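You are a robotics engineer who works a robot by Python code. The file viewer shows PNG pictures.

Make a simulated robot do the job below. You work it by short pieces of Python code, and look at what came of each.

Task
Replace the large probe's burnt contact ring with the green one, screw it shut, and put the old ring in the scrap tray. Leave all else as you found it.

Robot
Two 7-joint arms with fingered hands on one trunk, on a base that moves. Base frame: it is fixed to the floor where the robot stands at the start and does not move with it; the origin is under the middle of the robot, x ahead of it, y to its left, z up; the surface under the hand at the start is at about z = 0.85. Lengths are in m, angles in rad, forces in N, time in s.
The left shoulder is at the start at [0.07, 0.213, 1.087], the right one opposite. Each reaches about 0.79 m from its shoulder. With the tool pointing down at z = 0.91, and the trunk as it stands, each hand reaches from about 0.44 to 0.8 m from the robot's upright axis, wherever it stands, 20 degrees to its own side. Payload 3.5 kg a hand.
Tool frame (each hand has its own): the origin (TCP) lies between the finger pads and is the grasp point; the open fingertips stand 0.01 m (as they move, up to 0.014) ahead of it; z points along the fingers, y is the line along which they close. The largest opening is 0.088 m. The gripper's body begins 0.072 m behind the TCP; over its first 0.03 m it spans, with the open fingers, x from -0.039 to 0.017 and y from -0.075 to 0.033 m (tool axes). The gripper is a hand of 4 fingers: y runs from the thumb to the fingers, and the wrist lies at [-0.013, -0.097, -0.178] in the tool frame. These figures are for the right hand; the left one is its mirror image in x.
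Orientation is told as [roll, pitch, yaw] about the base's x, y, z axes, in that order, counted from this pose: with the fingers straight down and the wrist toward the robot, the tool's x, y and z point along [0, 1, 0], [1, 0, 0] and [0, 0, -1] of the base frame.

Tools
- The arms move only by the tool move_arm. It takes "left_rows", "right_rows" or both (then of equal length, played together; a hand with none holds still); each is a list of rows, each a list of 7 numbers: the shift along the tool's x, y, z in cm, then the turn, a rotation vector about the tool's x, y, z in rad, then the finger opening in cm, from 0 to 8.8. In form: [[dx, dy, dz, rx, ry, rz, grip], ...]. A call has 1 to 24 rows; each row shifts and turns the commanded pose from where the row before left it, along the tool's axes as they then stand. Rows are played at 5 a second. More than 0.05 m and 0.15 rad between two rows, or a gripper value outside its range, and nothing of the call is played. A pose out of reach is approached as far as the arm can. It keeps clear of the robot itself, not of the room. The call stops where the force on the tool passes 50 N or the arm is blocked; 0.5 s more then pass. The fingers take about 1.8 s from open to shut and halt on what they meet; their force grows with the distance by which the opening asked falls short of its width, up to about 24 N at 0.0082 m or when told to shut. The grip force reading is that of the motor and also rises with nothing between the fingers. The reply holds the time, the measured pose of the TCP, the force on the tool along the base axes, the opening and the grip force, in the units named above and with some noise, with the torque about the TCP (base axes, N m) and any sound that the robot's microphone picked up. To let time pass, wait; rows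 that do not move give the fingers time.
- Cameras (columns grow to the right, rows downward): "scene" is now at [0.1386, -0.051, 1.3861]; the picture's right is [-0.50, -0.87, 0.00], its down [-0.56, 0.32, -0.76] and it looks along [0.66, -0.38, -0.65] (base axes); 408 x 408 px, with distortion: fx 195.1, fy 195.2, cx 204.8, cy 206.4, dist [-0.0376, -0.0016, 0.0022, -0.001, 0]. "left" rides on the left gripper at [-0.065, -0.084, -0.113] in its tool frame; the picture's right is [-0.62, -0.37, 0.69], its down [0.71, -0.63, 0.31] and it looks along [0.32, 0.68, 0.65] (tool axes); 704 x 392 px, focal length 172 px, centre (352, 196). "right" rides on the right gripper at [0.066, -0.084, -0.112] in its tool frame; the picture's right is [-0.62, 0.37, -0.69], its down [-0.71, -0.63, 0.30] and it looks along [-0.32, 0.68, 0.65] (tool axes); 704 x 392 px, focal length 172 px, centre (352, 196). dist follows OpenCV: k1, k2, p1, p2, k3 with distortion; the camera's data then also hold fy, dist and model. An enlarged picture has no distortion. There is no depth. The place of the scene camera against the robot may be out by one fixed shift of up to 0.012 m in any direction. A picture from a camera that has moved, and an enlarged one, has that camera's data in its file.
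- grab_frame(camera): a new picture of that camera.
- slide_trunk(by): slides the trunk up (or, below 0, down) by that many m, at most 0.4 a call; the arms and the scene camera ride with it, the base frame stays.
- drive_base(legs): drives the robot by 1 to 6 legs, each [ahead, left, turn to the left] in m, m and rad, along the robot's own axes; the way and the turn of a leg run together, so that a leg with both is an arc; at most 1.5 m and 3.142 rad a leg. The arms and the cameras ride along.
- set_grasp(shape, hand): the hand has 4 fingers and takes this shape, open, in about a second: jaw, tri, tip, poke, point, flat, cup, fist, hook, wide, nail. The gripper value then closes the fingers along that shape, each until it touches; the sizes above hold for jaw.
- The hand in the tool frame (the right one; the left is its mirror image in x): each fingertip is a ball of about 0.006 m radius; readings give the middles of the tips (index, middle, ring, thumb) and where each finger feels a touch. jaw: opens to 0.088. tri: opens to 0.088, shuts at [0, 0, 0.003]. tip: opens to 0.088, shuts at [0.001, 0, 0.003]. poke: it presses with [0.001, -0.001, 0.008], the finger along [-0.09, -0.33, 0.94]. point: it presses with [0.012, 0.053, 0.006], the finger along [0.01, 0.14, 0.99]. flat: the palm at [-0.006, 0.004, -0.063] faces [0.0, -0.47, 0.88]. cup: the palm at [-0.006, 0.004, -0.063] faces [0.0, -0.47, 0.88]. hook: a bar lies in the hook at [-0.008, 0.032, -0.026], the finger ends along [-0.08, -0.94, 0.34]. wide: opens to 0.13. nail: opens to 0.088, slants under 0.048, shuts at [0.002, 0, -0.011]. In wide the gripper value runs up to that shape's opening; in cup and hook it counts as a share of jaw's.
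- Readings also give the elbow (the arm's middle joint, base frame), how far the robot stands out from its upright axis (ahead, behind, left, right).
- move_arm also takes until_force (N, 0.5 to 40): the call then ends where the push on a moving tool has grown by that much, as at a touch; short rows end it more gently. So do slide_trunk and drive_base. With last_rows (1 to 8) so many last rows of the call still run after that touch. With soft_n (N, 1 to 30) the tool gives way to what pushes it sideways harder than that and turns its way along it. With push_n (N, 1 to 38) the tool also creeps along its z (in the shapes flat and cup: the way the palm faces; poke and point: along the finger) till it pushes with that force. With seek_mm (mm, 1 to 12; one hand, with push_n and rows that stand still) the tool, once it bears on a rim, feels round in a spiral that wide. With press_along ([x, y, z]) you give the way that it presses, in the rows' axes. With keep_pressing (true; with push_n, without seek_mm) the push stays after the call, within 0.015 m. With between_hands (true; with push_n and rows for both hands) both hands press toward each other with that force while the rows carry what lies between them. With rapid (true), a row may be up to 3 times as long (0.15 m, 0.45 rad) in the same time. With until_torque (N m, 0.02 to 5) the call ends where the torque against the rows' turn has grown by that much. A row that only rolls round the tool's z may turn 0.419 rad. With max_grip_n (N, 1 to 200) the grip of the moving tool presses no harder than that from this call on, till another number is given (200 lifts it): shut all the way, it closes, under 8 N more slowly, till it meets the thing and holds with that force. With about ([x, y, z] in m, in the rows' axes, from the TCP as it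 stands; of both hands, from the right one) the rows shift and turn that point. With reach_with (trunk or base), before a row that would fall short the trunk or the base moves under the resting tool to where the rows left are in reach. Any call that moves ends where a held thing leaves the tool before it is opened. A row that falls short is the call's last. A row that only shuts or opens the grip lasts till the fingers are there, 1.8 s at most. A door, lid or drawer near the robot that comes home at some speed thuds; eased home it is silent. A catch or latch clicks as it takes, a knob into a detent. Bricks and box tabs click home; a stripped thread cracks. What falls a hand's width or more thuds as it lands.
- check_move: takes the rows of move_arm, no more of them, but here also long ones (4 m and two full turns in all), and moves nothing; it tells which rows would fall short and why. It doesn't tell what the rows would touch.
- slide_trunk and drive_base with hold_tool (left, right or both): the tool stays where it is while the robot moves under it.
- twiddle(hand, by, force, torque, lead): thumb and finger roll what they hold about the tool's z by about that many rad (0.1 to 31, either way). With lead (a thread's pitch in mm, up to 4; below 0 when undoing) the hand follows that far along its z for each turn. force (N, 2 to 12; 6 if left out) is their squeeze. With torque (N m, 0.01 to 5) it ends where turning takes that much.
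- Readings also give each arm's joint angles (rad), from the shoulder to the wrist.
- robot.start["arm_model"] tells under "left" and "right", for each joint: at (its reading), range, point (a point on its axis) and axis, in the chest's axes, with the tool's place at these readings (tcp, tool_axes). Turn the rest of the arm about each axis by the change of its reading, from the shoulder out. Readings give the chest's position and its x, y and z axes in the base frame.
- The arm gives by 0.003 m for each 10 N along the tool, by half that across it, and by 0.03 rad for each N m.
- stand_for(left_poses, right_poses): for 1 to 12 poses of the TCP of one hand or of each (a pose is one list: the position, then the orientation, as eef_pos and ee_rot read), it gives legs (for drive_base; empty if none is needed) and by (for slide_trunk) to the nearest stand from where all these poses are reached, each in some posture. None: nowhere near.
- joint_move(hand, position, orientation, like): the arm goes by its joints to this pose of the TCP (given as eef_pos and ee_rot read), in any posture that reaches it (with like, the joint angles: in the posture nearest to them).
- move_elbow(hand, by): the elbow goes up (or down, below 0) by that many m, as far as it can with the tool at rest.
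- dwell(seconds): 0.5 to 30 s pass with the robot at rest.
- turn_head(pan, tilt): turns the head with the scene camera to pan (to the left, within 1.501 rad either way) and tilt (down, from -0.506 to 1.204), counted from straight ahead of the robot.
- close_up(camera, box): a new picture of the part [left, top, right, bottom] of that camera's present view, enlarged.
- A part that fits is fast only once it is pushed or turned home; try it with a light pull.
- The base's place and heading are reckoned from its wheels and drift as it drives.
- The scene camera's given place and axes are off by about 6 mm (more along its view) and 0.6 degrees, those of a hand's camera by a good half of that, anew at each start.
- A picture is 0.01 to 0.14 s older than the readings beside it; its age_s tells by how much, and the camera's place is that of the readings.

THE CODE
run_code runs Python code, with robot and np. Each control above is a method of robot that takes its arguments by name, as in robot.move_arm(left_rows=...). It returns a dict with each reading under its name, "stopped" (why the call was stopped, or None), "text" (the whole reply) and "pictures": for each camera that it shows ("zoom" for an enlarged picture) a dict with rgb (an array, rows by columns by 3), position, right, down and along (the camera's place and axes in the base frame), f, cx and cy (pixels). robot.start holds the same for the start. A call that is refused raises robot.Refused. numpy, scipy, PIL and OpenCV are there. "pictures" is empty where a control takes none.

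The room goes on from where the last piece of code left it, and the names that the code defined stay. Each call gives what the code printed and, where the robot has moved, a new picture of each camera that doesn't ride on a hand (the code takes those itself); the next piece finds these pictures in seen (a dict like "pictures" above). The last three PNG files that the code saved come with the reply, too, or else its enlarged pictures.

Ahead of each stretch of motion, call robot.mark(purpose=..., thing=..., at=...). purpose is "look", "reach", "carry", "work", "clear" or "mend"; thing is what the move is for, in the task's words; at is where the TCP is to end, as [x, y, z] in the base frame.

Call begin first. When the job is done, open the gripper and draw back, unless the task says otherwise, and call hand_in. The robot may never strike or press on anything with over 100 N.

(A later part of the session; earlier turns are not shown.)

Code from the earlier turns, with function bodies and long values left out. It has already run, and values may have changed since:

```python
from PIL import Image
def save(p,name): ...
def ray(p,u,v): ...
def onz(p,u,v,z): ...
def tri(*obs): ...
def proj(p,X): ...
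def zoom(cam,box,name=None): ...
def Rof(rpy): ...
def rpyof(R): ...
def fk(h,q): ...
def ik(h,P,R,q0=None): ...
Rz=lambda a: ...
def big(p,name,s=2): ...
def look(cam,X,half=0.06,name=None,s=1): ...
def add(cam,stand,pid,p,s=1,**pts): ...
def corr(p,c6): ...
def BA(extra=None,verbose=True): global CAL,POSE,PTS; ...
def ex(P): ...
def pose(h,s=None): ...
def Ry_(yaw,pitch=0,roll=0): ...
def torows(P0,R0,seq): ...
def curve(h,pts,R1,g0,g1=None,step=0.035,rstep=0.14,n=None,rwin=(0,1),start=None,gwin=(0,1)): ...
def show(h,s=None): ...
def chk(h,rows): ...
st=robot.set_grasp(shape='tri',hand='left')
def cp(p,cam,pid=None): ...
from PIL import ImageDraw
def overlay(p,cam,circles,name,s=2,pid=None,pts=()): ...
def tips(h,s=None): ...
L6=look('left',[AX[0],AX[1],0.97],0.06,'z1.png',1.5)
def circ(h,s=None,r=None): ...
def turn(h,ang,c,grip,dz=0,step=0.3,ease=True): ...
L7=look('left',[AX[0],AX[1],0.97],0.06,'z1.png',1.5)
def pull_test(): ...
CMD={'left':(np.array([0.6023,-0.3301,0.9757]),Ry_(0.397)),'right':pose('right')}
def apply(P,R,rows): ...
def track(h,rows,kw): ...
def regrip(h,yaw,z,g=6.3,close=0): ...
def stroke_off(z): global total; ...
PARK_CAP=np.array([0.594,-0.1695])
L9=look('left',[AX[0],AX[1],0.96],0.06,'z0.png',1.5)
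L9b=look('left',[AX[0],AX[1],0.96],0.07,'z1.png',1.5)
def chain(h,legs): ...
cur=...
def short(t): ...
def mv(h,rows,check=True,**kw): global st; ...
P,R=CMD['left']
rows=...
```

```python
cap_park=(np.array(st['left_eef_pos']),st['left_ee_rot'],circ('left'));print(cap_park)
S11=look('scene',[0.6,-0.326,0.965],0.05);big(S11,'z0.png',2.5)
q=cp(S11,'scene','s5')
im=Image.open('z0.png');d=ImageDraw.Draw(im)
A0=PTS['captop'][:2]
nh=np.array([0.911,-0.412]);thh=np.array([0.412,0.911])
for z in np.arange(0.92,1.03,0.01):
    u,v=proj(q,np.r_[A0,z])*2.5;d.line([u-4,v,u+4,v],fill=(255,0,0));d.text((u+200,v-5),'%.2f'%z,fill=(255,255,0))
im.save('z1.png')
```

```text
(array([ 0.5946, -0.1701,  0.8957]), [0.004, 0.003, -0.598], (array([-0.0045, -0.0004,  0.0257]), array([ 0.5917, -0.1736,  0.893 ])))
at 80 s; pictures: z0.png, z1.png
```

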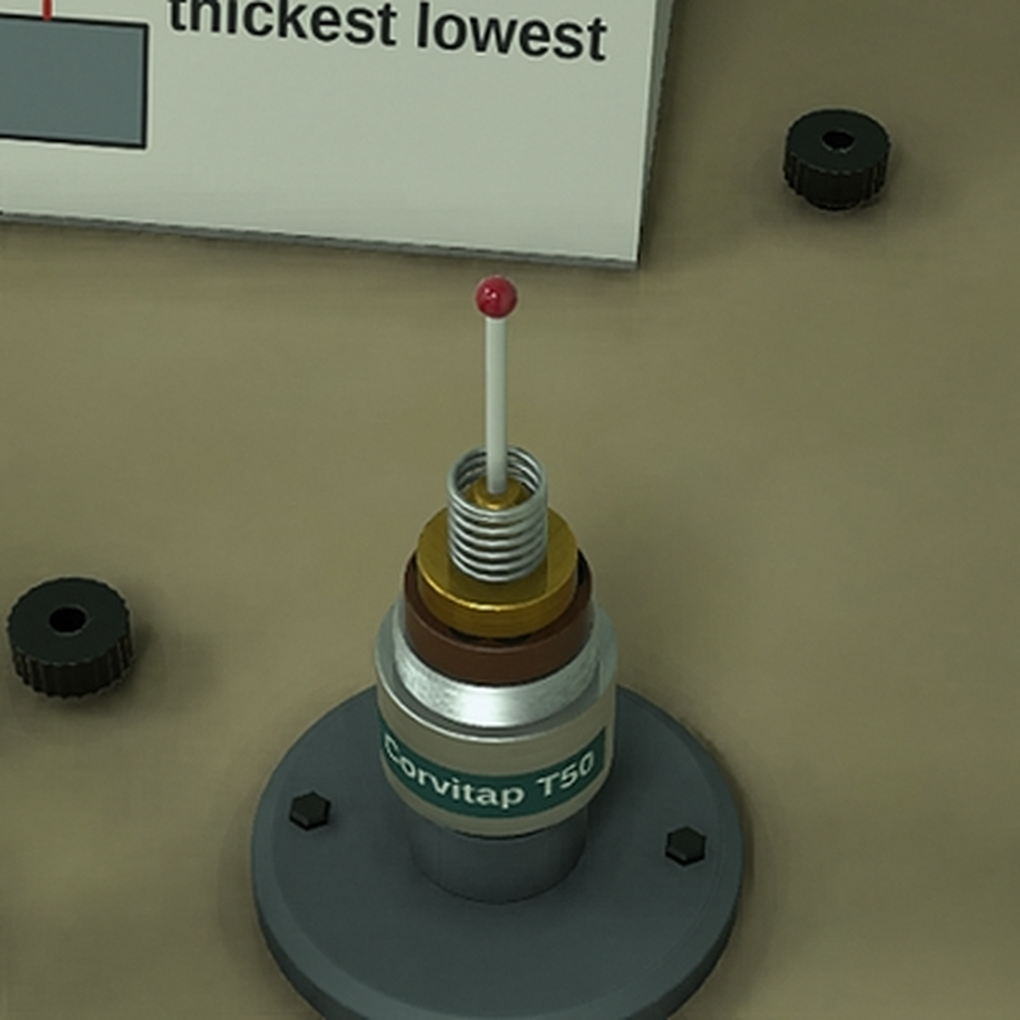

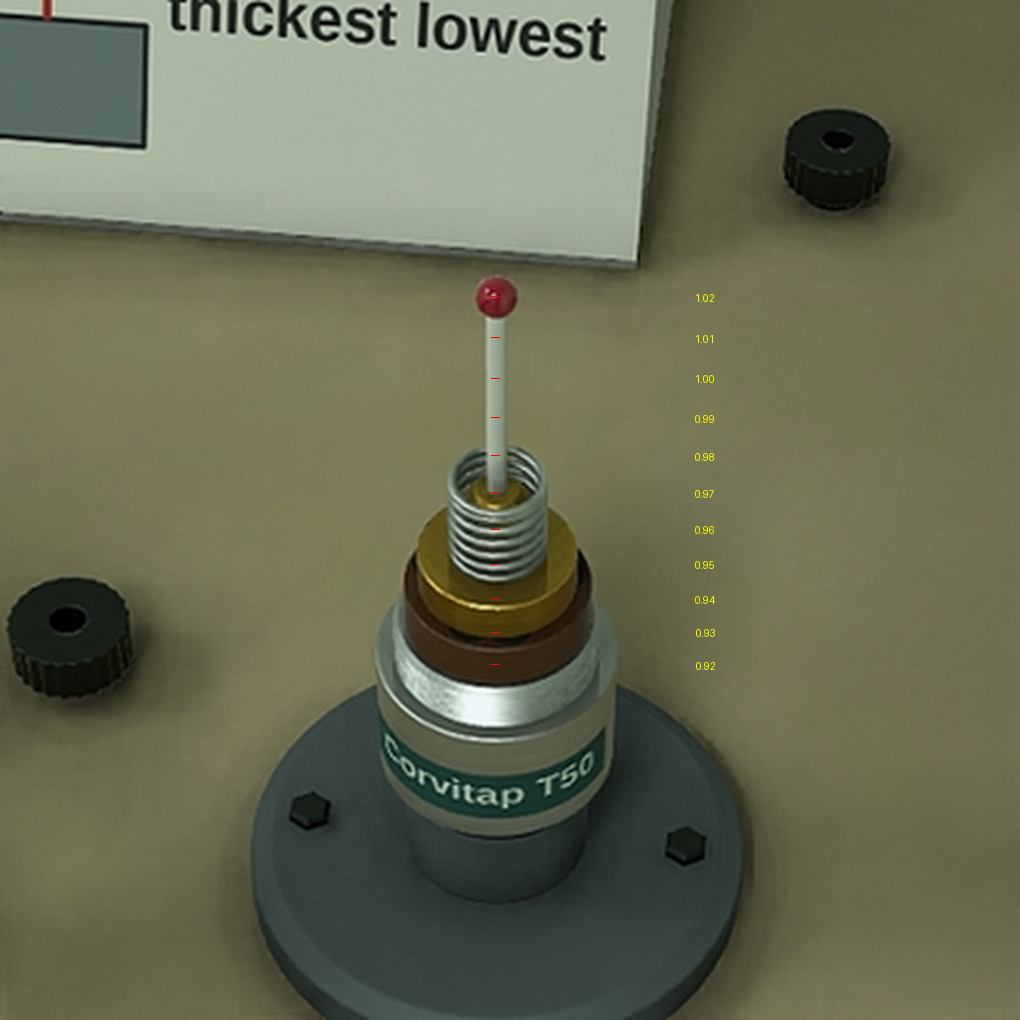

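```python
robot.mark(purpose='clear',thing="large probe's cap",at=[0.595,-0.18,0.96])
P,R=CMD['left']
rows=[[0,0,0,0,0,0,6.6]]+curve('left',[[P[0],P[1],0.94],[P[0],P[1]-0.012,0.965]],R,6.6,7.5,start=CMD['left'],step=0.03)
mv('left',rows)
robot.mark(purpose='reach',thing='stylus with spring',at=[0.5995,-0.3262,0.989])
st=robot.set_grasp(shape='tip',hand='left');print(st['left_fingertips'])
AXS=np.array([0.5995,-0.3262])
rows=curve('left',[[0.595,-0.20,1.07],[AXS[0],AXS[1],1.09],[AXS[0],AXS[1],1.04]],Ry_(-1.3),8.8,3.0,start=CMD['left'],step=0.035,gwin=(0,0.85))
mv('left',rows);print(st['left_fingertips'])
S12=look('scene',[0.6,-0.326,1.0],0.07,'z2.png',2)
L12=look('left',[0.6,-0.326,0.98],0.06,'z1.png',1.5)
L12b=look('left',[0.6,-0.29,0.88],0.1,'z0.png',1.5)
```

```text
t 82.2 stopped None | left [ 0.595  -0.1817  0.9658] [ 0.004  0.003 -0.598] F [-0.3, -0.4, -0.1] T [0.0, -0.01, -0.01] w 0.0752 ff 0.1
  > left joints allow a turn about the tool's z of: [3.491, -2.269]
   meas-cmd mm [0.4 0.4 0.8] [0. 0. 0.]
[[0.0003, 0.0483, 0.0018], [0.0081, -0.0026, -0.0355], [0.021, -0.0061, -0.046], [-0.0003, -0.0506, 0.0005]]
t 85.2 stopped None | left [ 0.6001 -0.3258  1.0411] [ 0.002  0.003 -1.3  ] F [-0.1, 0.2, -0.5] T [0.05, 0.03, 0.0] w 0.0303 ff 2.4
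  > left joints allow a turn about the tool's z of: [1.745, -1.571]
   meas-cmd mm [0.6 0.4 1.1] [ 0.0034 -0.0011 -0.    ]
[[-0.0008, 0.0193, 0.0029], [0.0077, -0.0033, -0.0404], [0.0211, -0.0062, -0.047], [-0.0005, -0.0203, 0.0018]]
at 85 s; pictures: scene, z2.png, z1.png, z0.png
```

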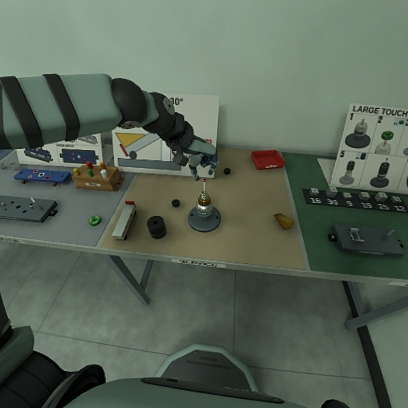

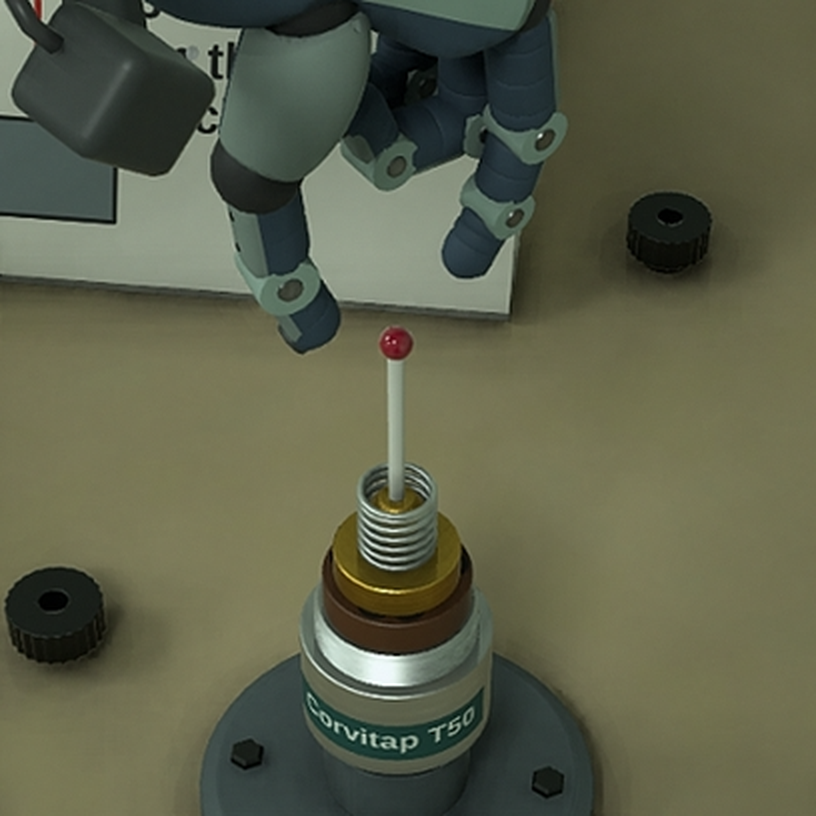

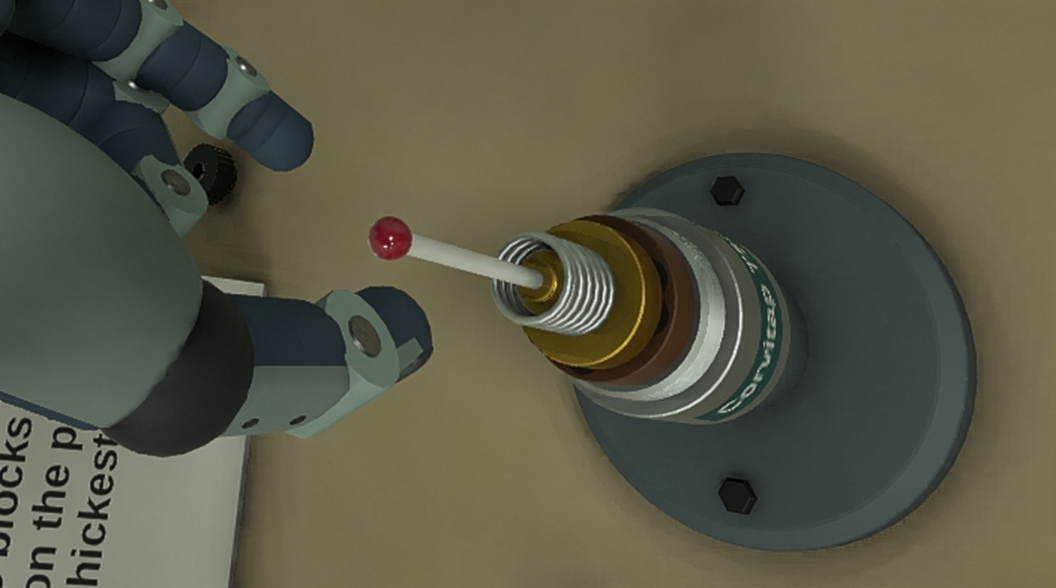

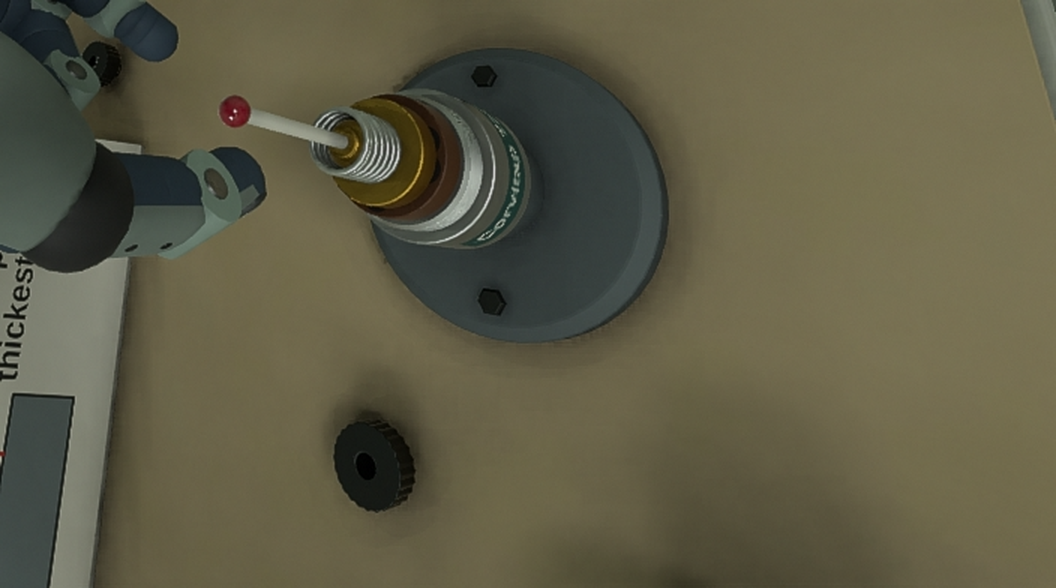

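```python
add('left',1,'l12',L12,1.5,ball=(390,238),boltL=(737,495),boltR=(727,190),boss=(537,281))
add('left',1,'l12',L12b,1.5,nut1=(365,466))
add('scene',1,'s12',S12,2,ball=(396,343),boltL=(247,752),boltR=(547,780),nut1=(53,600),nut2=(671,216),boss=(396.5,498))
add('left',1,'l6',L6,1.5,boltL=(891,404))
add('left',1,'l7',L7,1.5,boltL=(835,485),nut2=(275,545))
add('left',1,'l9',L9,1.5,boltR=(885,372),ball=(270,211))
add('left',1,'l9b',L9b,1.5,boltR=(824,351))
def ex(P):
    return list((P['ball'][:2]-P['captop'][:2])/0.0007)+list(((P['boltL']+P['boltR'])[:2]/2-P['captop'][:2])/0.0003)+[(P['boltL'][2]-P['boltR'][2])/0.0002]+[(P[k][2]-P['ring'][2])/0.0003 for k in('pa','pb','pc')]
BA(ex)
def tool(h,X,s=None):
    P,R=pose(h,s);return R.T@(np.array(X)-P)
qs,ql=cp(S12,'scene','s12'),cp(L12,'left','l12')
for n,a,b in[('knuckle',(397,166),(175,182)),('index',(466,253),(283,141)),('thumb',(312,326),(396,322)),('ball',(396,343),(390,238))]:
    X,e=tri((qs,a[0]/2,a[1]/2),(ql,b[0]/1.5,b[1]/1.5));print(n,X,e,tool('left',X))
```

```text
cost 21.49924550389315 drift [0.0005 0.0001 0.007 ]
scene [ 0.0017 -0.0023 -0.0017  0.0048  0.0019  0.0022] [0.0023 0.0024 0.0021 0.0014 0.002  0.0018]
left [-0.0025 -0.0013  0.004   0.0045  0.0024 -0.0008] [0.002  0.0019 0.0019 0.0016 0.0008 0.0015]
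right [ 0.0015 -0.0007  0.0001  0.0008 -0.0008 -0.0065] [0.0026 0.0024 0.0022 0.0016 0.0014 0.0019]
ball [ 0.5994 -0.3266  1.0192] [0.0003 0.0003 0.0023]
boltL [ 0.6162 -0.2883  0.8664] [0.0004 0.0004 0.0025]
boltR [ 0.5817 -0.3642  0.8664] [0.0003 0.0003 0.0025]
boss [ 0.5996 -0.3266  0.9695] [0.0013 0.0008 0.0031]
captop [ 0.5991 -0.3263  0.979 ] [0.0004 0.0004 0.0024]
nut1 [ 0.6865 -0.249   0.8686] [0.0007 0.0005 0.0027]
nut2 [ 0.7977 -0.4871  0.8684] [0.0014 0.001  0.0027]
pa [0.7104 0.0191 0.86  ] [0.0013 0.0012 0.0029]
pb [0.698  0.0383 0.86  ] [0.0014 0.0013 0.0029]
pc [0.6877 0.0179 0.86  ] [0.0013 0.0012 0.0029]
ring [0.6982 0.0251 0.86  ] [0.0013 0.0012 0.0029]
sb1 [ 0.5977 -0.0399  0.8849] [0.001  0.001  0.0027]
sb2 [ 0.5867 -0.0671  0.8852] [0.001  0.0011 0.0028]
shc [ 0.7826 -0.4239  0.8539] [0.002  0.0011 0.0031]
t1 [ 0.778  -0.6204  0.8813] [0.0051 0.0026 0.0048]
t2 [ 0.7651 -0.7376  0.8768] [0.0057 0.0043 0.0054]
t3 [ 0.8552 -0.7507  0.8773] [0.0073 0.0048 0.0058]
t4 [ 0.8727 -0.6357  0.8787] [0.0065 0.0031 0.0051]
knuckle [ 0.6021 -0.3279  1.0661] [0.0, 0.0] [ 0.0014  0.0025 -0.025 ]
index [ 0.6039 -0.3446  1.0372] [0.0, 0.0] [-0.0014  0.0191  0.0039]
thumb [ 0.5897 -0.3047  1.038 ] [0.0, 0.0] [-0.0043 -0.0231  0.0032]
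ball [ 0.5993 -0.3267  1.0193] [0.0, 0.0] [-0.001   0.0007  0.0218]
at 85 s; pictures: none, as the robot has not moved
```

```python
robot.mark(purpose='reach',thing='stylus with spring',at=[0.5995,-0.3262,1.009])
P,R=CMD['left']
mv('left',curve('left',[[P[0],P[1]-0.0003,1.009]],R,3.0,1.6,start=CMD['left'],step=0.012))
S13=look('scene',[0.6,-0.326,1.0],0.05,'z2.png',2)
L13=look('left',[0.6,-0.326,0.99],0.04,'z1.png',1.5)
print(st['left_fingertips'],tool('left',[0.5994,-0.3266,1.006]))
```

```text
t 86.3 stopped None | left [ 0.6002 -0.3271  1.0102] [ 0.002  0.003 -1.299] F [-0.2, 0.5, 0.1] T [-0.02, -0.01, 0.01] w 0.0183 ff 6.3
  > left joints allow a turn about the tool's z of: [1.745, -1.745]
   meas-cmd mm [ 0.7 -0.6  1.2] [ 0.0034 -0.0011  0.001 ]
[[-0.0002, 0.0095, 0.0018], [0.0071, -0.0021, -0.0402], [0.0211, -0.006, -0.048], [-0.0017, -0.0096, 0.0014]] [-0.0006 -0.0007  0.0042]
at 86 s; pictures: scene, z2.png, z1.png
```

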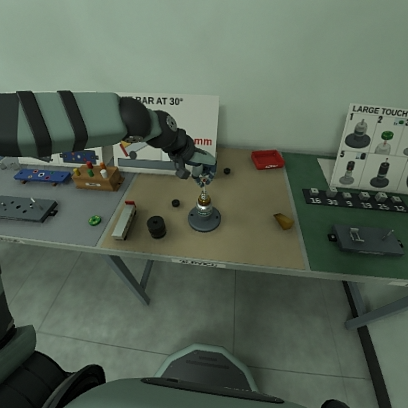

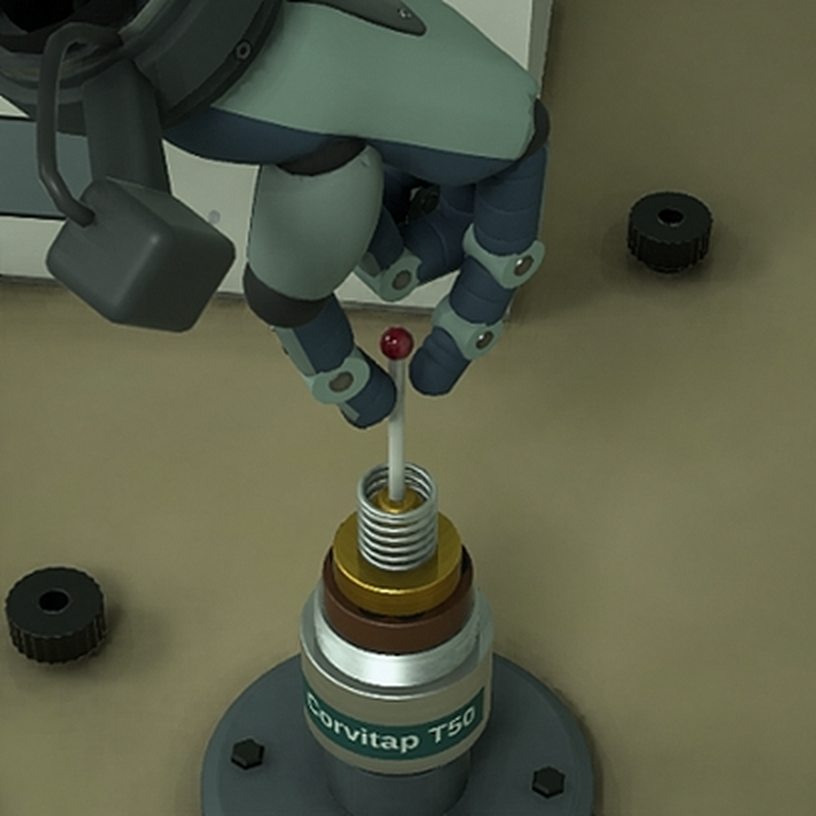

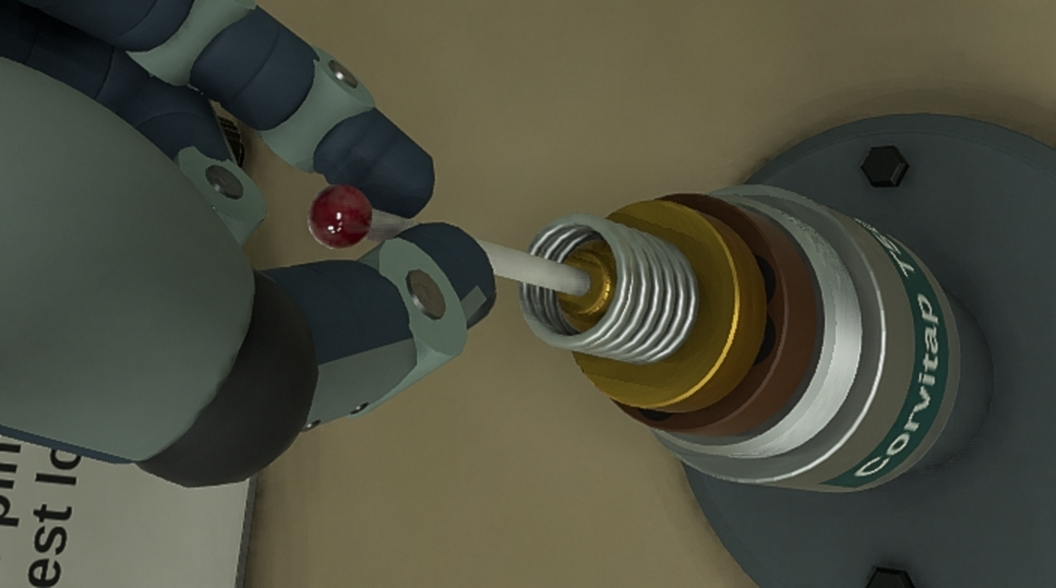

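```python
mv('left',[[0,0,0,0,0,0,0]]*2,max_grip_n=12)
print(st['left_fingertips'])
sty_grip=(np.array(st['left_eef_pos']),st['left_ee_rot'],CMD['left'])
L14=look('left',[0.6,-0.326,0.99],0.04,'z0.png',1.5)
PARK_STY=np.array([0.521,-0.428])
robot.mark(purpose='carry',thing='stylus with spring',at=[PARK_STY[0],PARK_STY[1],0.918])
if st['left_finger_force']>5 and np.linalg.norm(st['left_force'])<6:
    mv('left',[[0,0,-0.4,0,0,0,0]]*3+[[0,0,-0.7,0,0,0,0]]*3,until_force=8)
S14=look('scene',[0.6,-0.326,0.99],0.07,'z2.png',2)
L14b=look('left',[0.6,-0.326,0.99],0.05,'z1.png',1.5)
```

```text
t 88.7 stopped None | left [ 0.6003 -0.3267  1.0084] [ 0.002  0.003 -1.299] F [-0.8, 0.2, 0.0] T [0.0, 0.0, 0.01] w 0.0006 ff 5.7
  > left_mean force: [-0.1, 0.05, 0.19]
  > right_mean force: [-0.04, 0.08, -0.04]
  > left joints allow a turn about the tool's z of: [1.745, -1.745]
   meas-cmd mm [ 0.8 -0.2 -0.6] [ 0.0034 -0.0011  0.001 ]
[[-0.0031, 0.0013, 0.0015], [0.0065, -0.0034, -0.0438], [0.0209, -0.0062, -0.0496], [0.0011, -0.0045, 0.0014]]
t 90.6 stopped stopped in row 6 (left hand): the held thing left the tool; the commanded pose is now the measured one | left [ 0.602  -0.3253  1.0348] [ 0.002  0.003 -1.299] F [0.7, 0.6, 0.1] T [0.03, -0.02, -0.01] w 0.0 ff 8.3
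  > left joints allow a turn about the tool's z of: [1.745, -1.571]
  > stopped in row 6 (left hand): the held thing left the tool; the commanded pose is now the measured one
   meas-cmd mm [0. 0. 0.] [0. 0. 0.]
at 91 s; pictures: scene, z0.png, z2.png, z1.png
```

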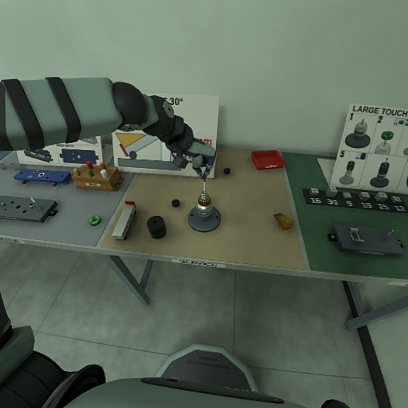

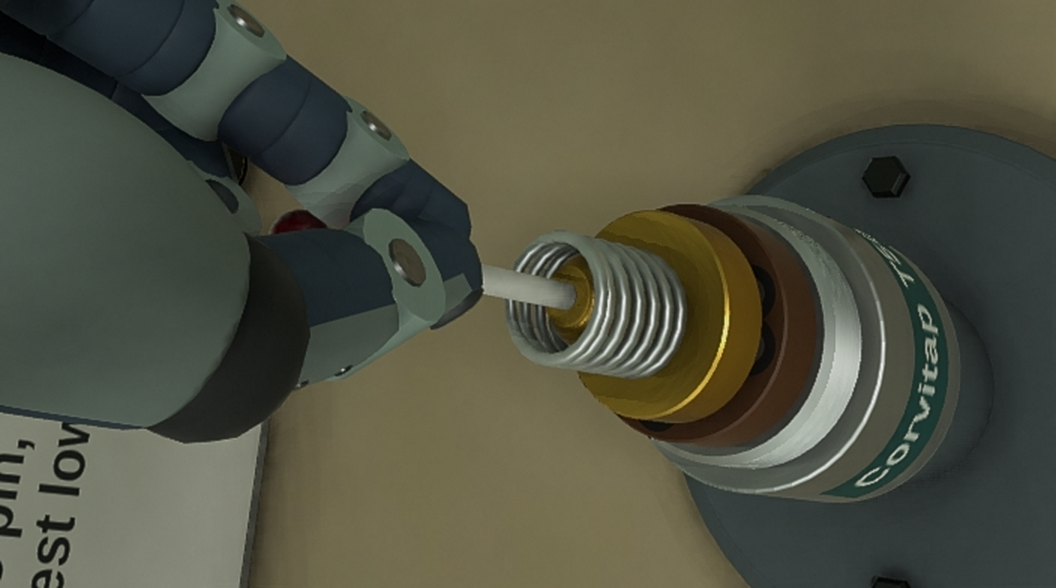

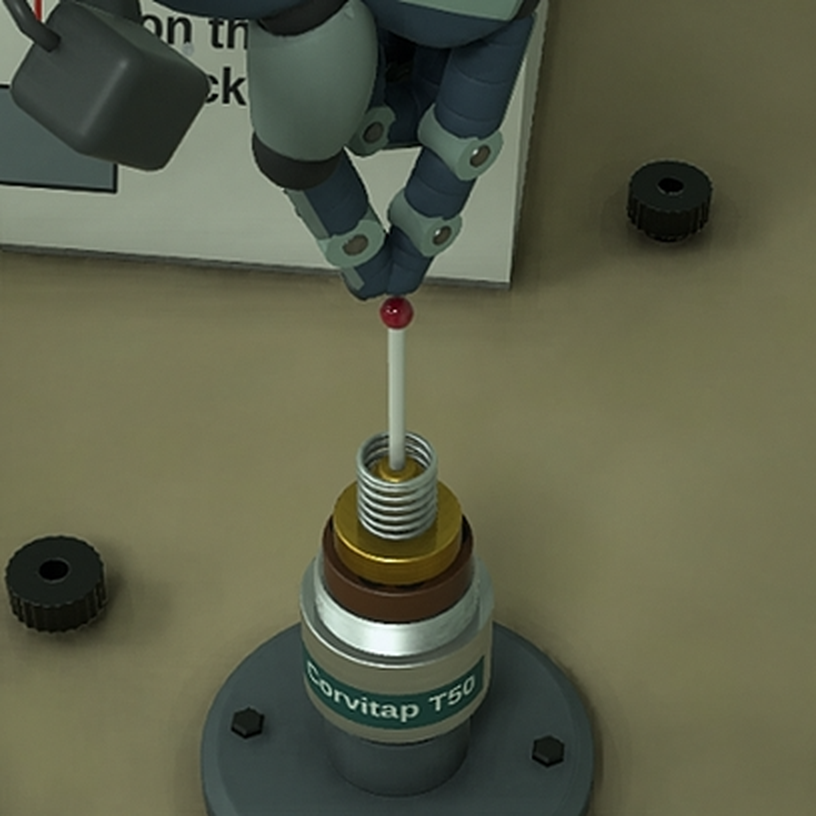

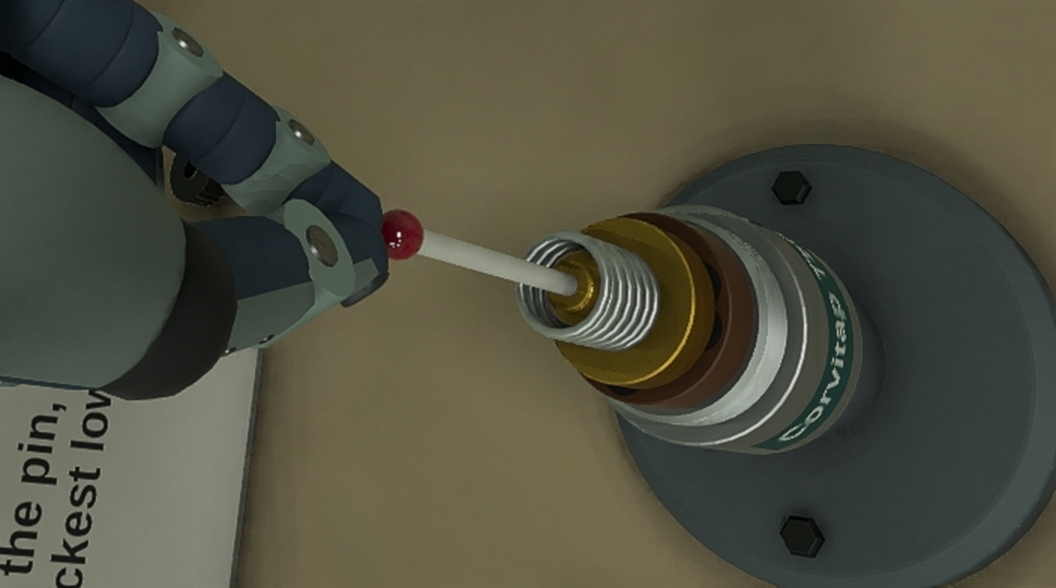

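```python
robot.mark(purpose='mend',thing='spring',at=[0.5995,-0.3264,0.969])
st=robot.set_grasp(shape='tri',hand='left');show('left')
CMD['left']=(np.array([0.602,-0.3253,1.0348]),Ry_(-1.299))
AXS=np.array([0.5993,-0.3264])
mv('left',curve('left',[[AXS[0],AXS[1],1.0],[AXS[0],AXS[1],0.969]],Ry_(-1.3),8.8,3.6,start=CMD['left'],step=0.014,gwin=(0,0.8)))
print(st['left_fingertips'],tool('left',[0.5994,-0.3266,0.966]))
S15=look('scene',[0.6,-0.326,0.99],0.06,'z2.png',2)
L15=look('left',[0.6,-0.326,0.975],0.05,'z1.png',1.5)
```

```text
t 91.5 stopped None | left [ 0.6016 -0.3253  1.0348] [ 0.002  0.003 -1.299] F [0.4, 0.5, -0.1] T [0.0, 0.03, 0.01] w 0.0796 ff 0.1
t 93.3 stopped None | left [ 0.5966 -0.326   0.9689] [ 0.002  0.003 -1.299] F [-0.1, 0.3, -0.5] T [-0.02, -0.02, -0.04] w 0.0357 ff 0.0
  > left joints allow a turn about the tool's z of: [1.92, -1.745]
   meas-cmd mm [-2.7  0.4 -0.1] [ 0.0034 -0.0011  0.001 ]
[[-0.0067, 0.0228, 0.0021], [0.0069, 0.0243, 0.0029], [0.0212, -0.0058, -0.0468], [0.0, -0.0234, 0.0019]] [0.0025 0.0013 0.0029]
at 93 s; pictures: scene, z2.png, z1.png
```

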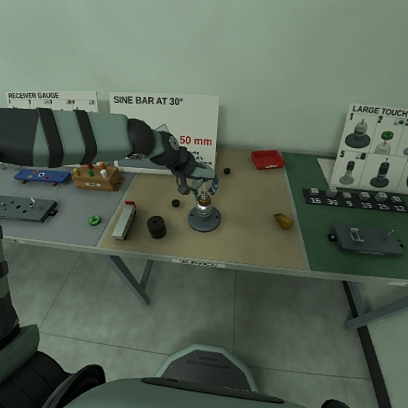

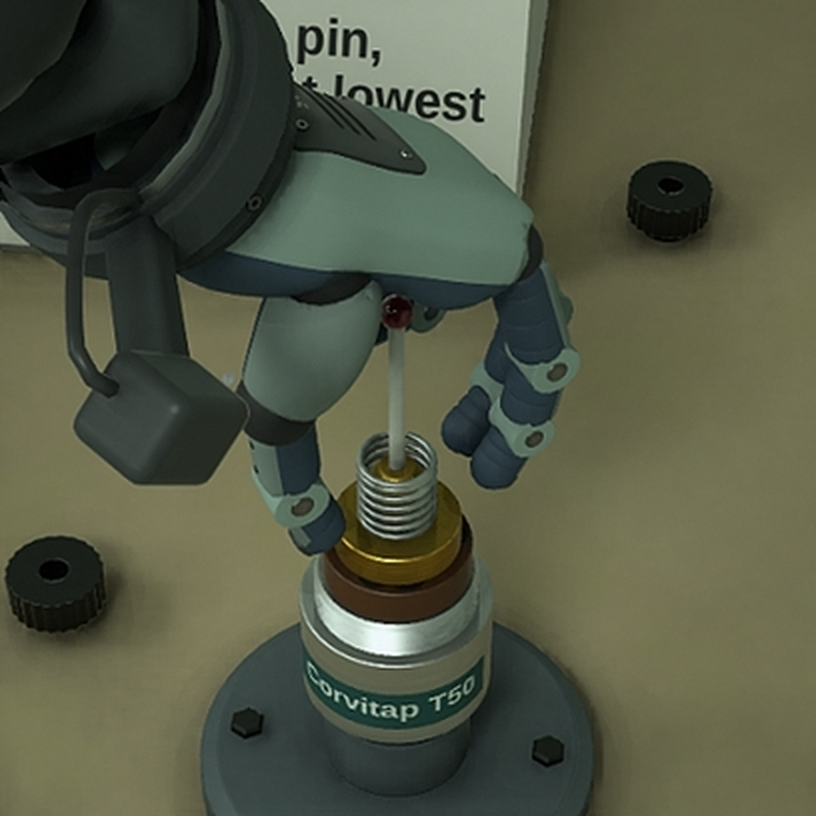

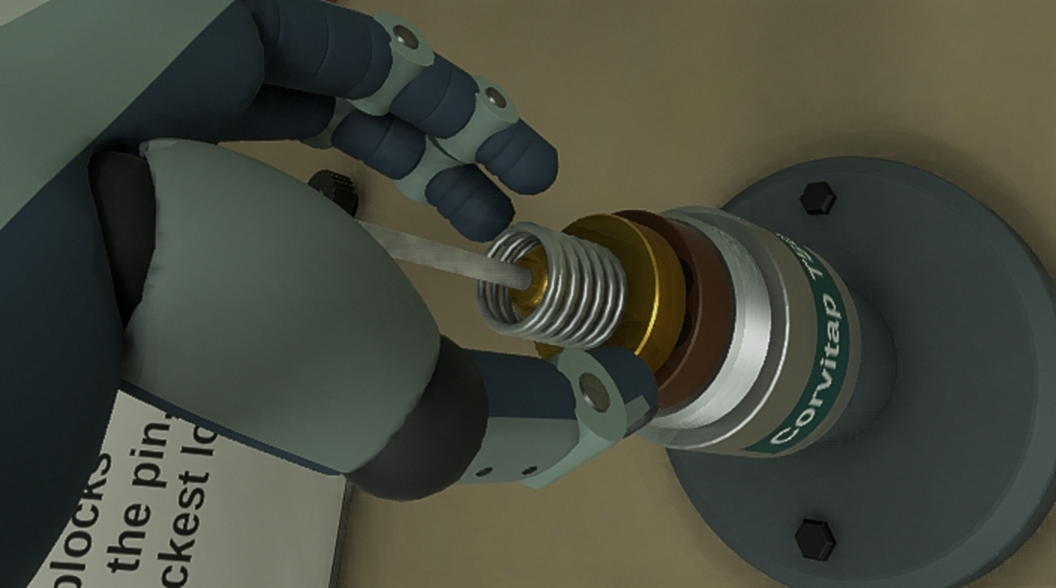

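```python
ql=cp(L15,'left')
for n,uv in[('boss',(525,279)),('boltL',(814,539)),('boltR',(817,198))]:
    X=onz(ql,uv[0]/1.5,uv[1]/1.5,PTS[n][2]);print(n,X-PTS[n],tool('left',X))
r=robot.grab_frame(camera='left');print(r.keys())
print(st['chest position'],st['chest axes'],st['robot x, y, heading'])
```

```text
boss [ 0.0005 -0.0002  0.    ] [ 0.0031  0.0017 -0.0006]
boltL [-0.0001  0.0005  0.    ] [ 0.0289 -0.0312  0.1027]
boltR [-0.      0.0007  0.    ] [-0.0246  0.0324  0.1024]
dict_keys(['stopped', 'text', 'taken', 'pictures'])
[0.0853, -0.1539, 1.0882] [[0.9087, -0.4173, -0.0027], [0.4173, 0.9088, 0.0004], [0.0023, -0.0015, 1.0]] [0.0808, -0.1545, -0.43]
at 93 s; pictures: none, as the robot has not moved
```

```python
robot.mark(purpose='reach',thing='spring',at=[0.5995,-0.3264,0.969])
CMD['left']=pose('left')
mv('left',[[0.26,0.1,0,0,0,0,3.0],[0,0,0,0,0,0,0],[0,0,0,0,0,0,0]],max_grip_n=10)
print(st['left_fingertips'],tool('left',[0.5994,-0.3266,0.966]))
S16=look('scene',[0.6,-0.326,0.99],0.06,'z2.png',2)
L16=look('left',[0.6,-0.326,0.975],0.05,'z1.png',1.5)
```

```text
t 95.4 stopped None | left [ 0.6    -0.3265  0.9701] [ 0.002  0.003 -1.299] F [-0.9, 0.3, -0.7] T [0.05, 0.0, 0.0] w 0.015 ff 6.8
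  > left_mean force: [-0.01, 0.44, 0.16]
  > left_touch: [[-0.0062, 0.0091, 0.0028], [0.006, 0.0089, 0.0025], -, [-0.0028, -0.0087, 0.0025]]
  > right_mean force: [-0.15, -0.11, 0.25]
  > left joints allow a turn about the tool's z of: [1.92, -1.745]
   meas-cmd mm [ 0.627  -0.2347  1.1978] [0. 0. 0.]
[[-0.0075, 0.0131, 0.0029], [0.0065, 0.0122, 0.0037], [0.021, -0.0056, -0.0512], [-0.0008, -0.0142, 0.0021]] [-0.0006 -0.0001  0.0041]
at 95 s; pictures: scene, z2.png, z1.png
```

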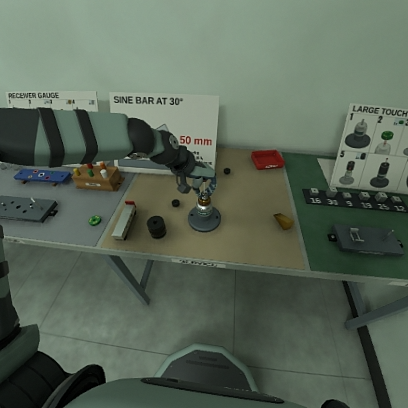

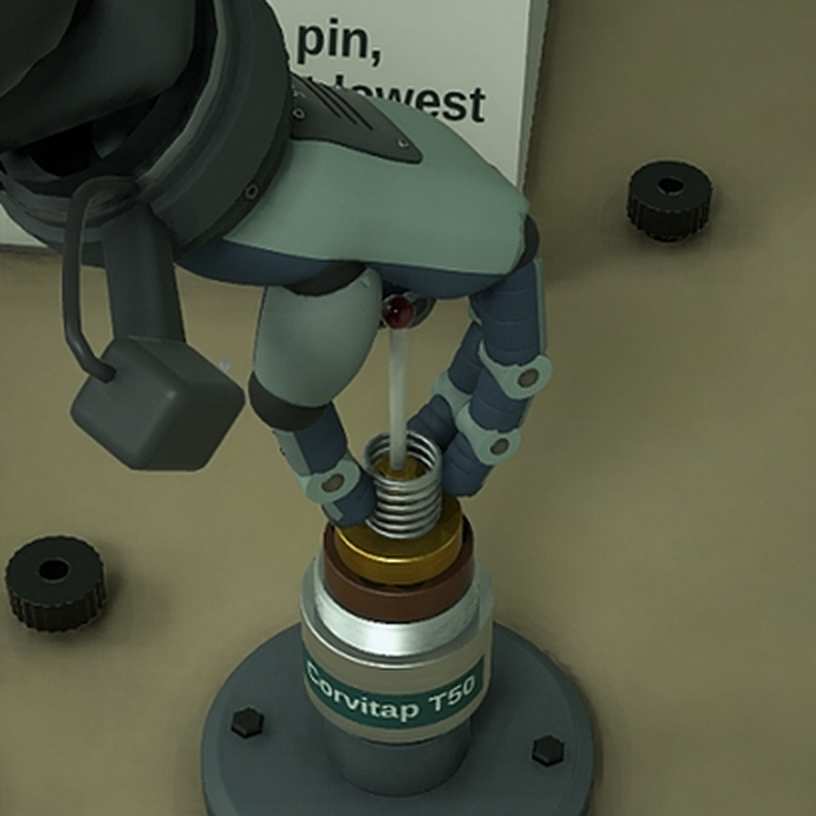

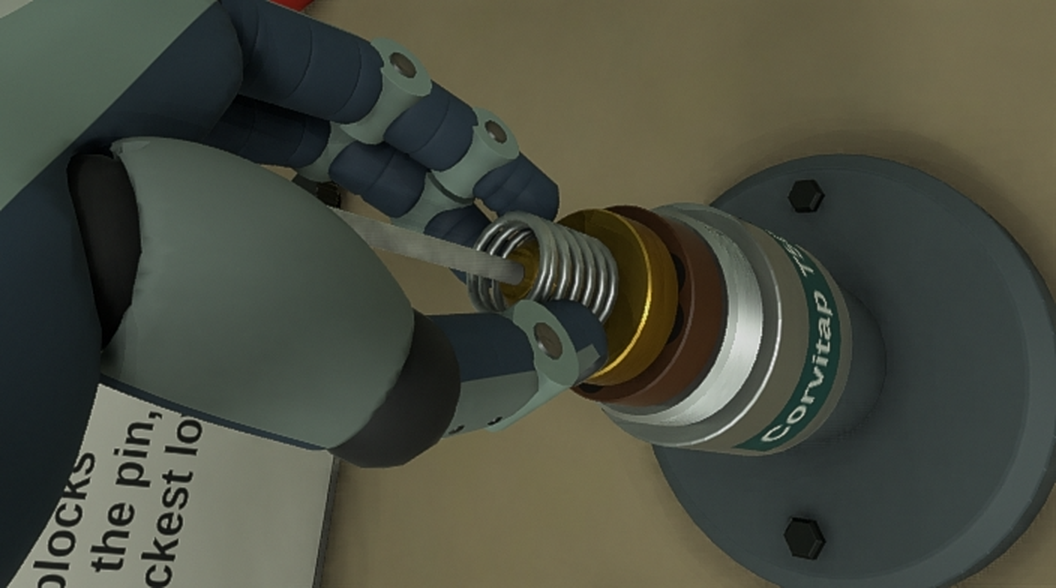

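```python
PARK_SPR=np.array([0.4925,-0.3816]);PARK_STY=np.array([0.544,-0.449])
robot.mark(purpose='carry',thing='spring',at=[PARK_SPR[0],PARK_SPR[1],0.87])
spr_grip=(np.array(st['left_eef_pos']),st['left_ee_rot'])
mv('left',[[0,-0.07,-0.3,0,0,0,0]]+[[0,0,-0.6,0,0,0,0]]*4,until_force=6)
S17=look('scene',[0.6,-0.326,0.99],0.06,'z2.png',2)
L17=look('left',[0.6,-0.326,0.985],0.05,'z1.png',1.5);st17=st
```

```text
t 97.0 stopped None | left [ 0.601  -0.3273  0.997 ] [ 0.002  0.003 -1.299] F [-0.3, -0.2, -0.2] T [-0.03, -0.02, -0.02] w 0.015 ff 6.5
  > left_touch: [[-0.0066, 0.0103, 0.0028], [0.0064, 0.0095, 0.0029], -, [-0.0023, -0.0091, 0.0023]]
  > left joints allow a turn about the tool's z of: [1.745, -1.745]
   meas-cmd mm [ 1.8452 -1.6165  1.0959] [0. 0. 0.]
at 97 s; pictures: scene, z2.png, z1.png
```

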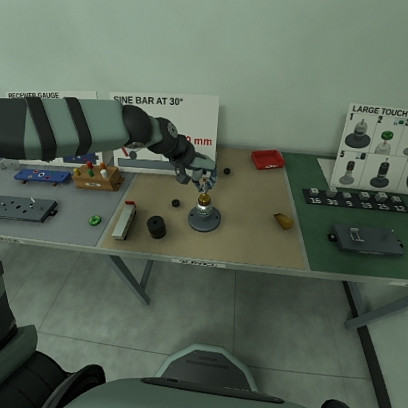

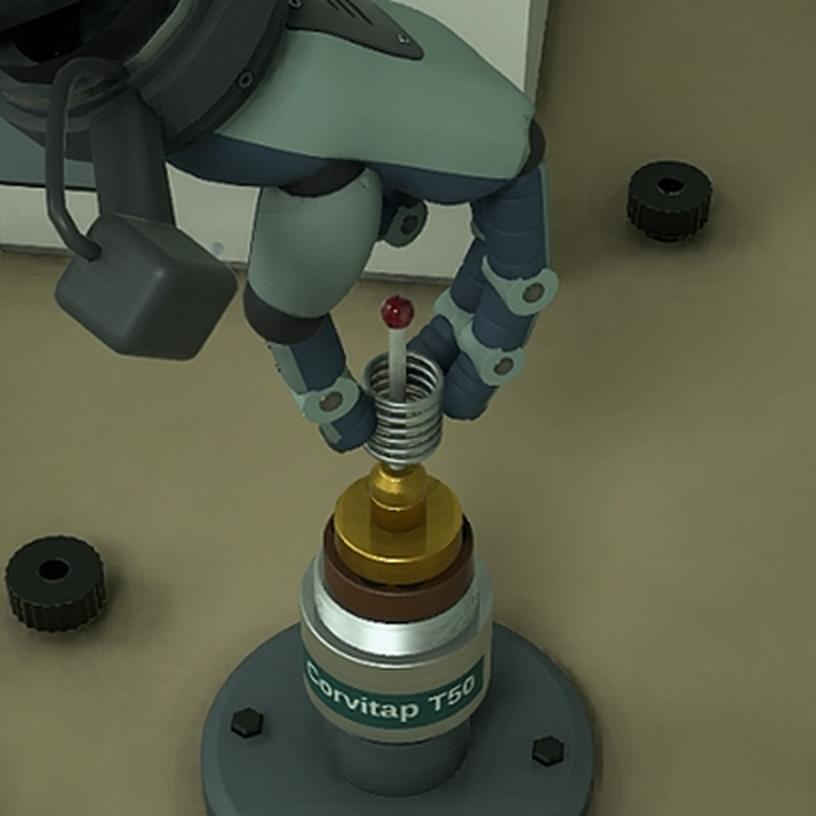

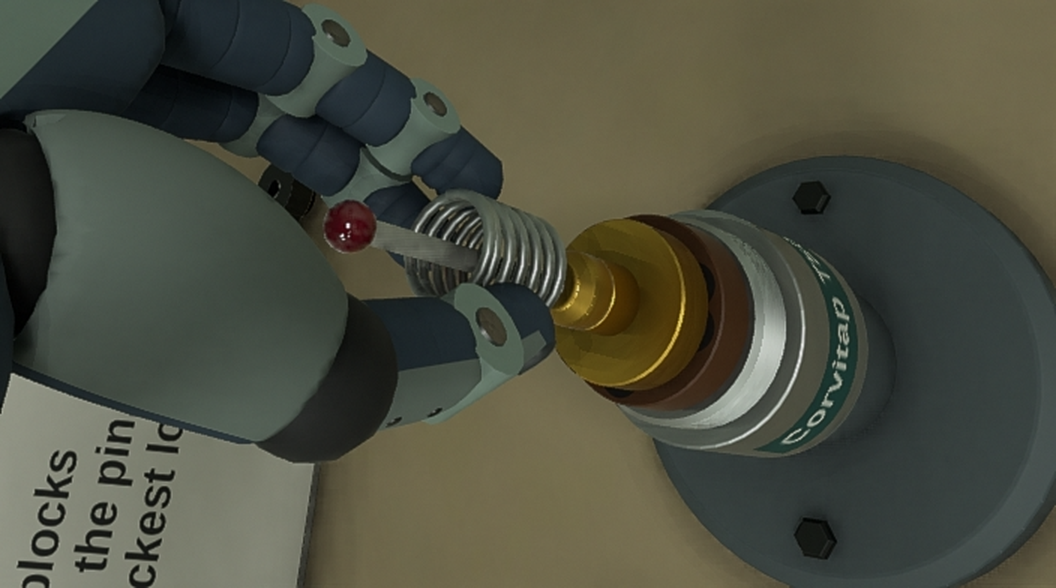

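```python
P,R=CMD['left']
rows=chain('left',[dict(pts=[[P[0]-0.0005,P[1]+0.001,1.052]],R1=R,g0=0,n=3),
  dict(pts=[[P[0],P[1],1.075],[PARK_SPR[0],PARK_SPR[1],1.08],[PARK_SPR[0],PARK_SPR[1],0.97],[PARK_SPR[0],PARK_SPR[1],0.878]],R1=Ry_(-1.3),g0=0,step=0.033)])
mv('left',rows)
if not st['stopped']: mv('left',[[0,0,0.2,0,0,0,0]]*8,until_force=2.5)
S18=look('scene',[PARK_SPR[0],PARK_SPR[1],0.88],0.06,'z2.png',2)
L18=look('left',[PARK_SPR[0],PARK_SPR[1],0.865],0.04,'z1.png',1.5)
```

```text
t 100.1 stopped None | left [ 0.4942 -0.3798  0.8776] [ 0.002  0.003 -1.299] F [-1.1, -0.4, 0.1] T [0.0, -0.01, 0.03] w 0.0149 ff 7.1
  > left_touch: [[-0.0058, 0.0097, 0.0026], [0.0063, 0.008, 0.0028], -, [-0.0018, -0.0083, 0.0017]]
  > left joints allow a turn about the tool's z of: [2.793, -1.222]
   meas-cmd mm [ 1.7  1.8 -0.4] [ 0.0034 -0.0011  0.001 ]
t 102.4 stopped stopped in row 8 (left hand): the force on the tool changed by as much as was asked; the commanded pose now lies on the row's line, as far along as the tool got | left [ 0.4943 -0.3822  0.8662] [ 0.002  0.003 -1.299] F [0.3, -0.3, 0.7] T [-0.01, 0.01, -0.02] w 0.0156 ff 8.4
  > left_touch: [[-0.0059, 0.009, 0.003], [0.0058, 0.0077, 0.0023], -, [-0.0024, -0.0104, 0.0025]]
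  > left joints allow a turn about the tool's z of: [2.793, -1.222]
  > stopped in row 8 (left hand): the force on the tool changed by as much as was asked; the commanded pose now lies on the row's line, as far along as the tool got
   meas-cmd mm [0. 0. 0.] [0. 0. 0.]
at 102 s; pictures: scene, z2.png, z1.png
```

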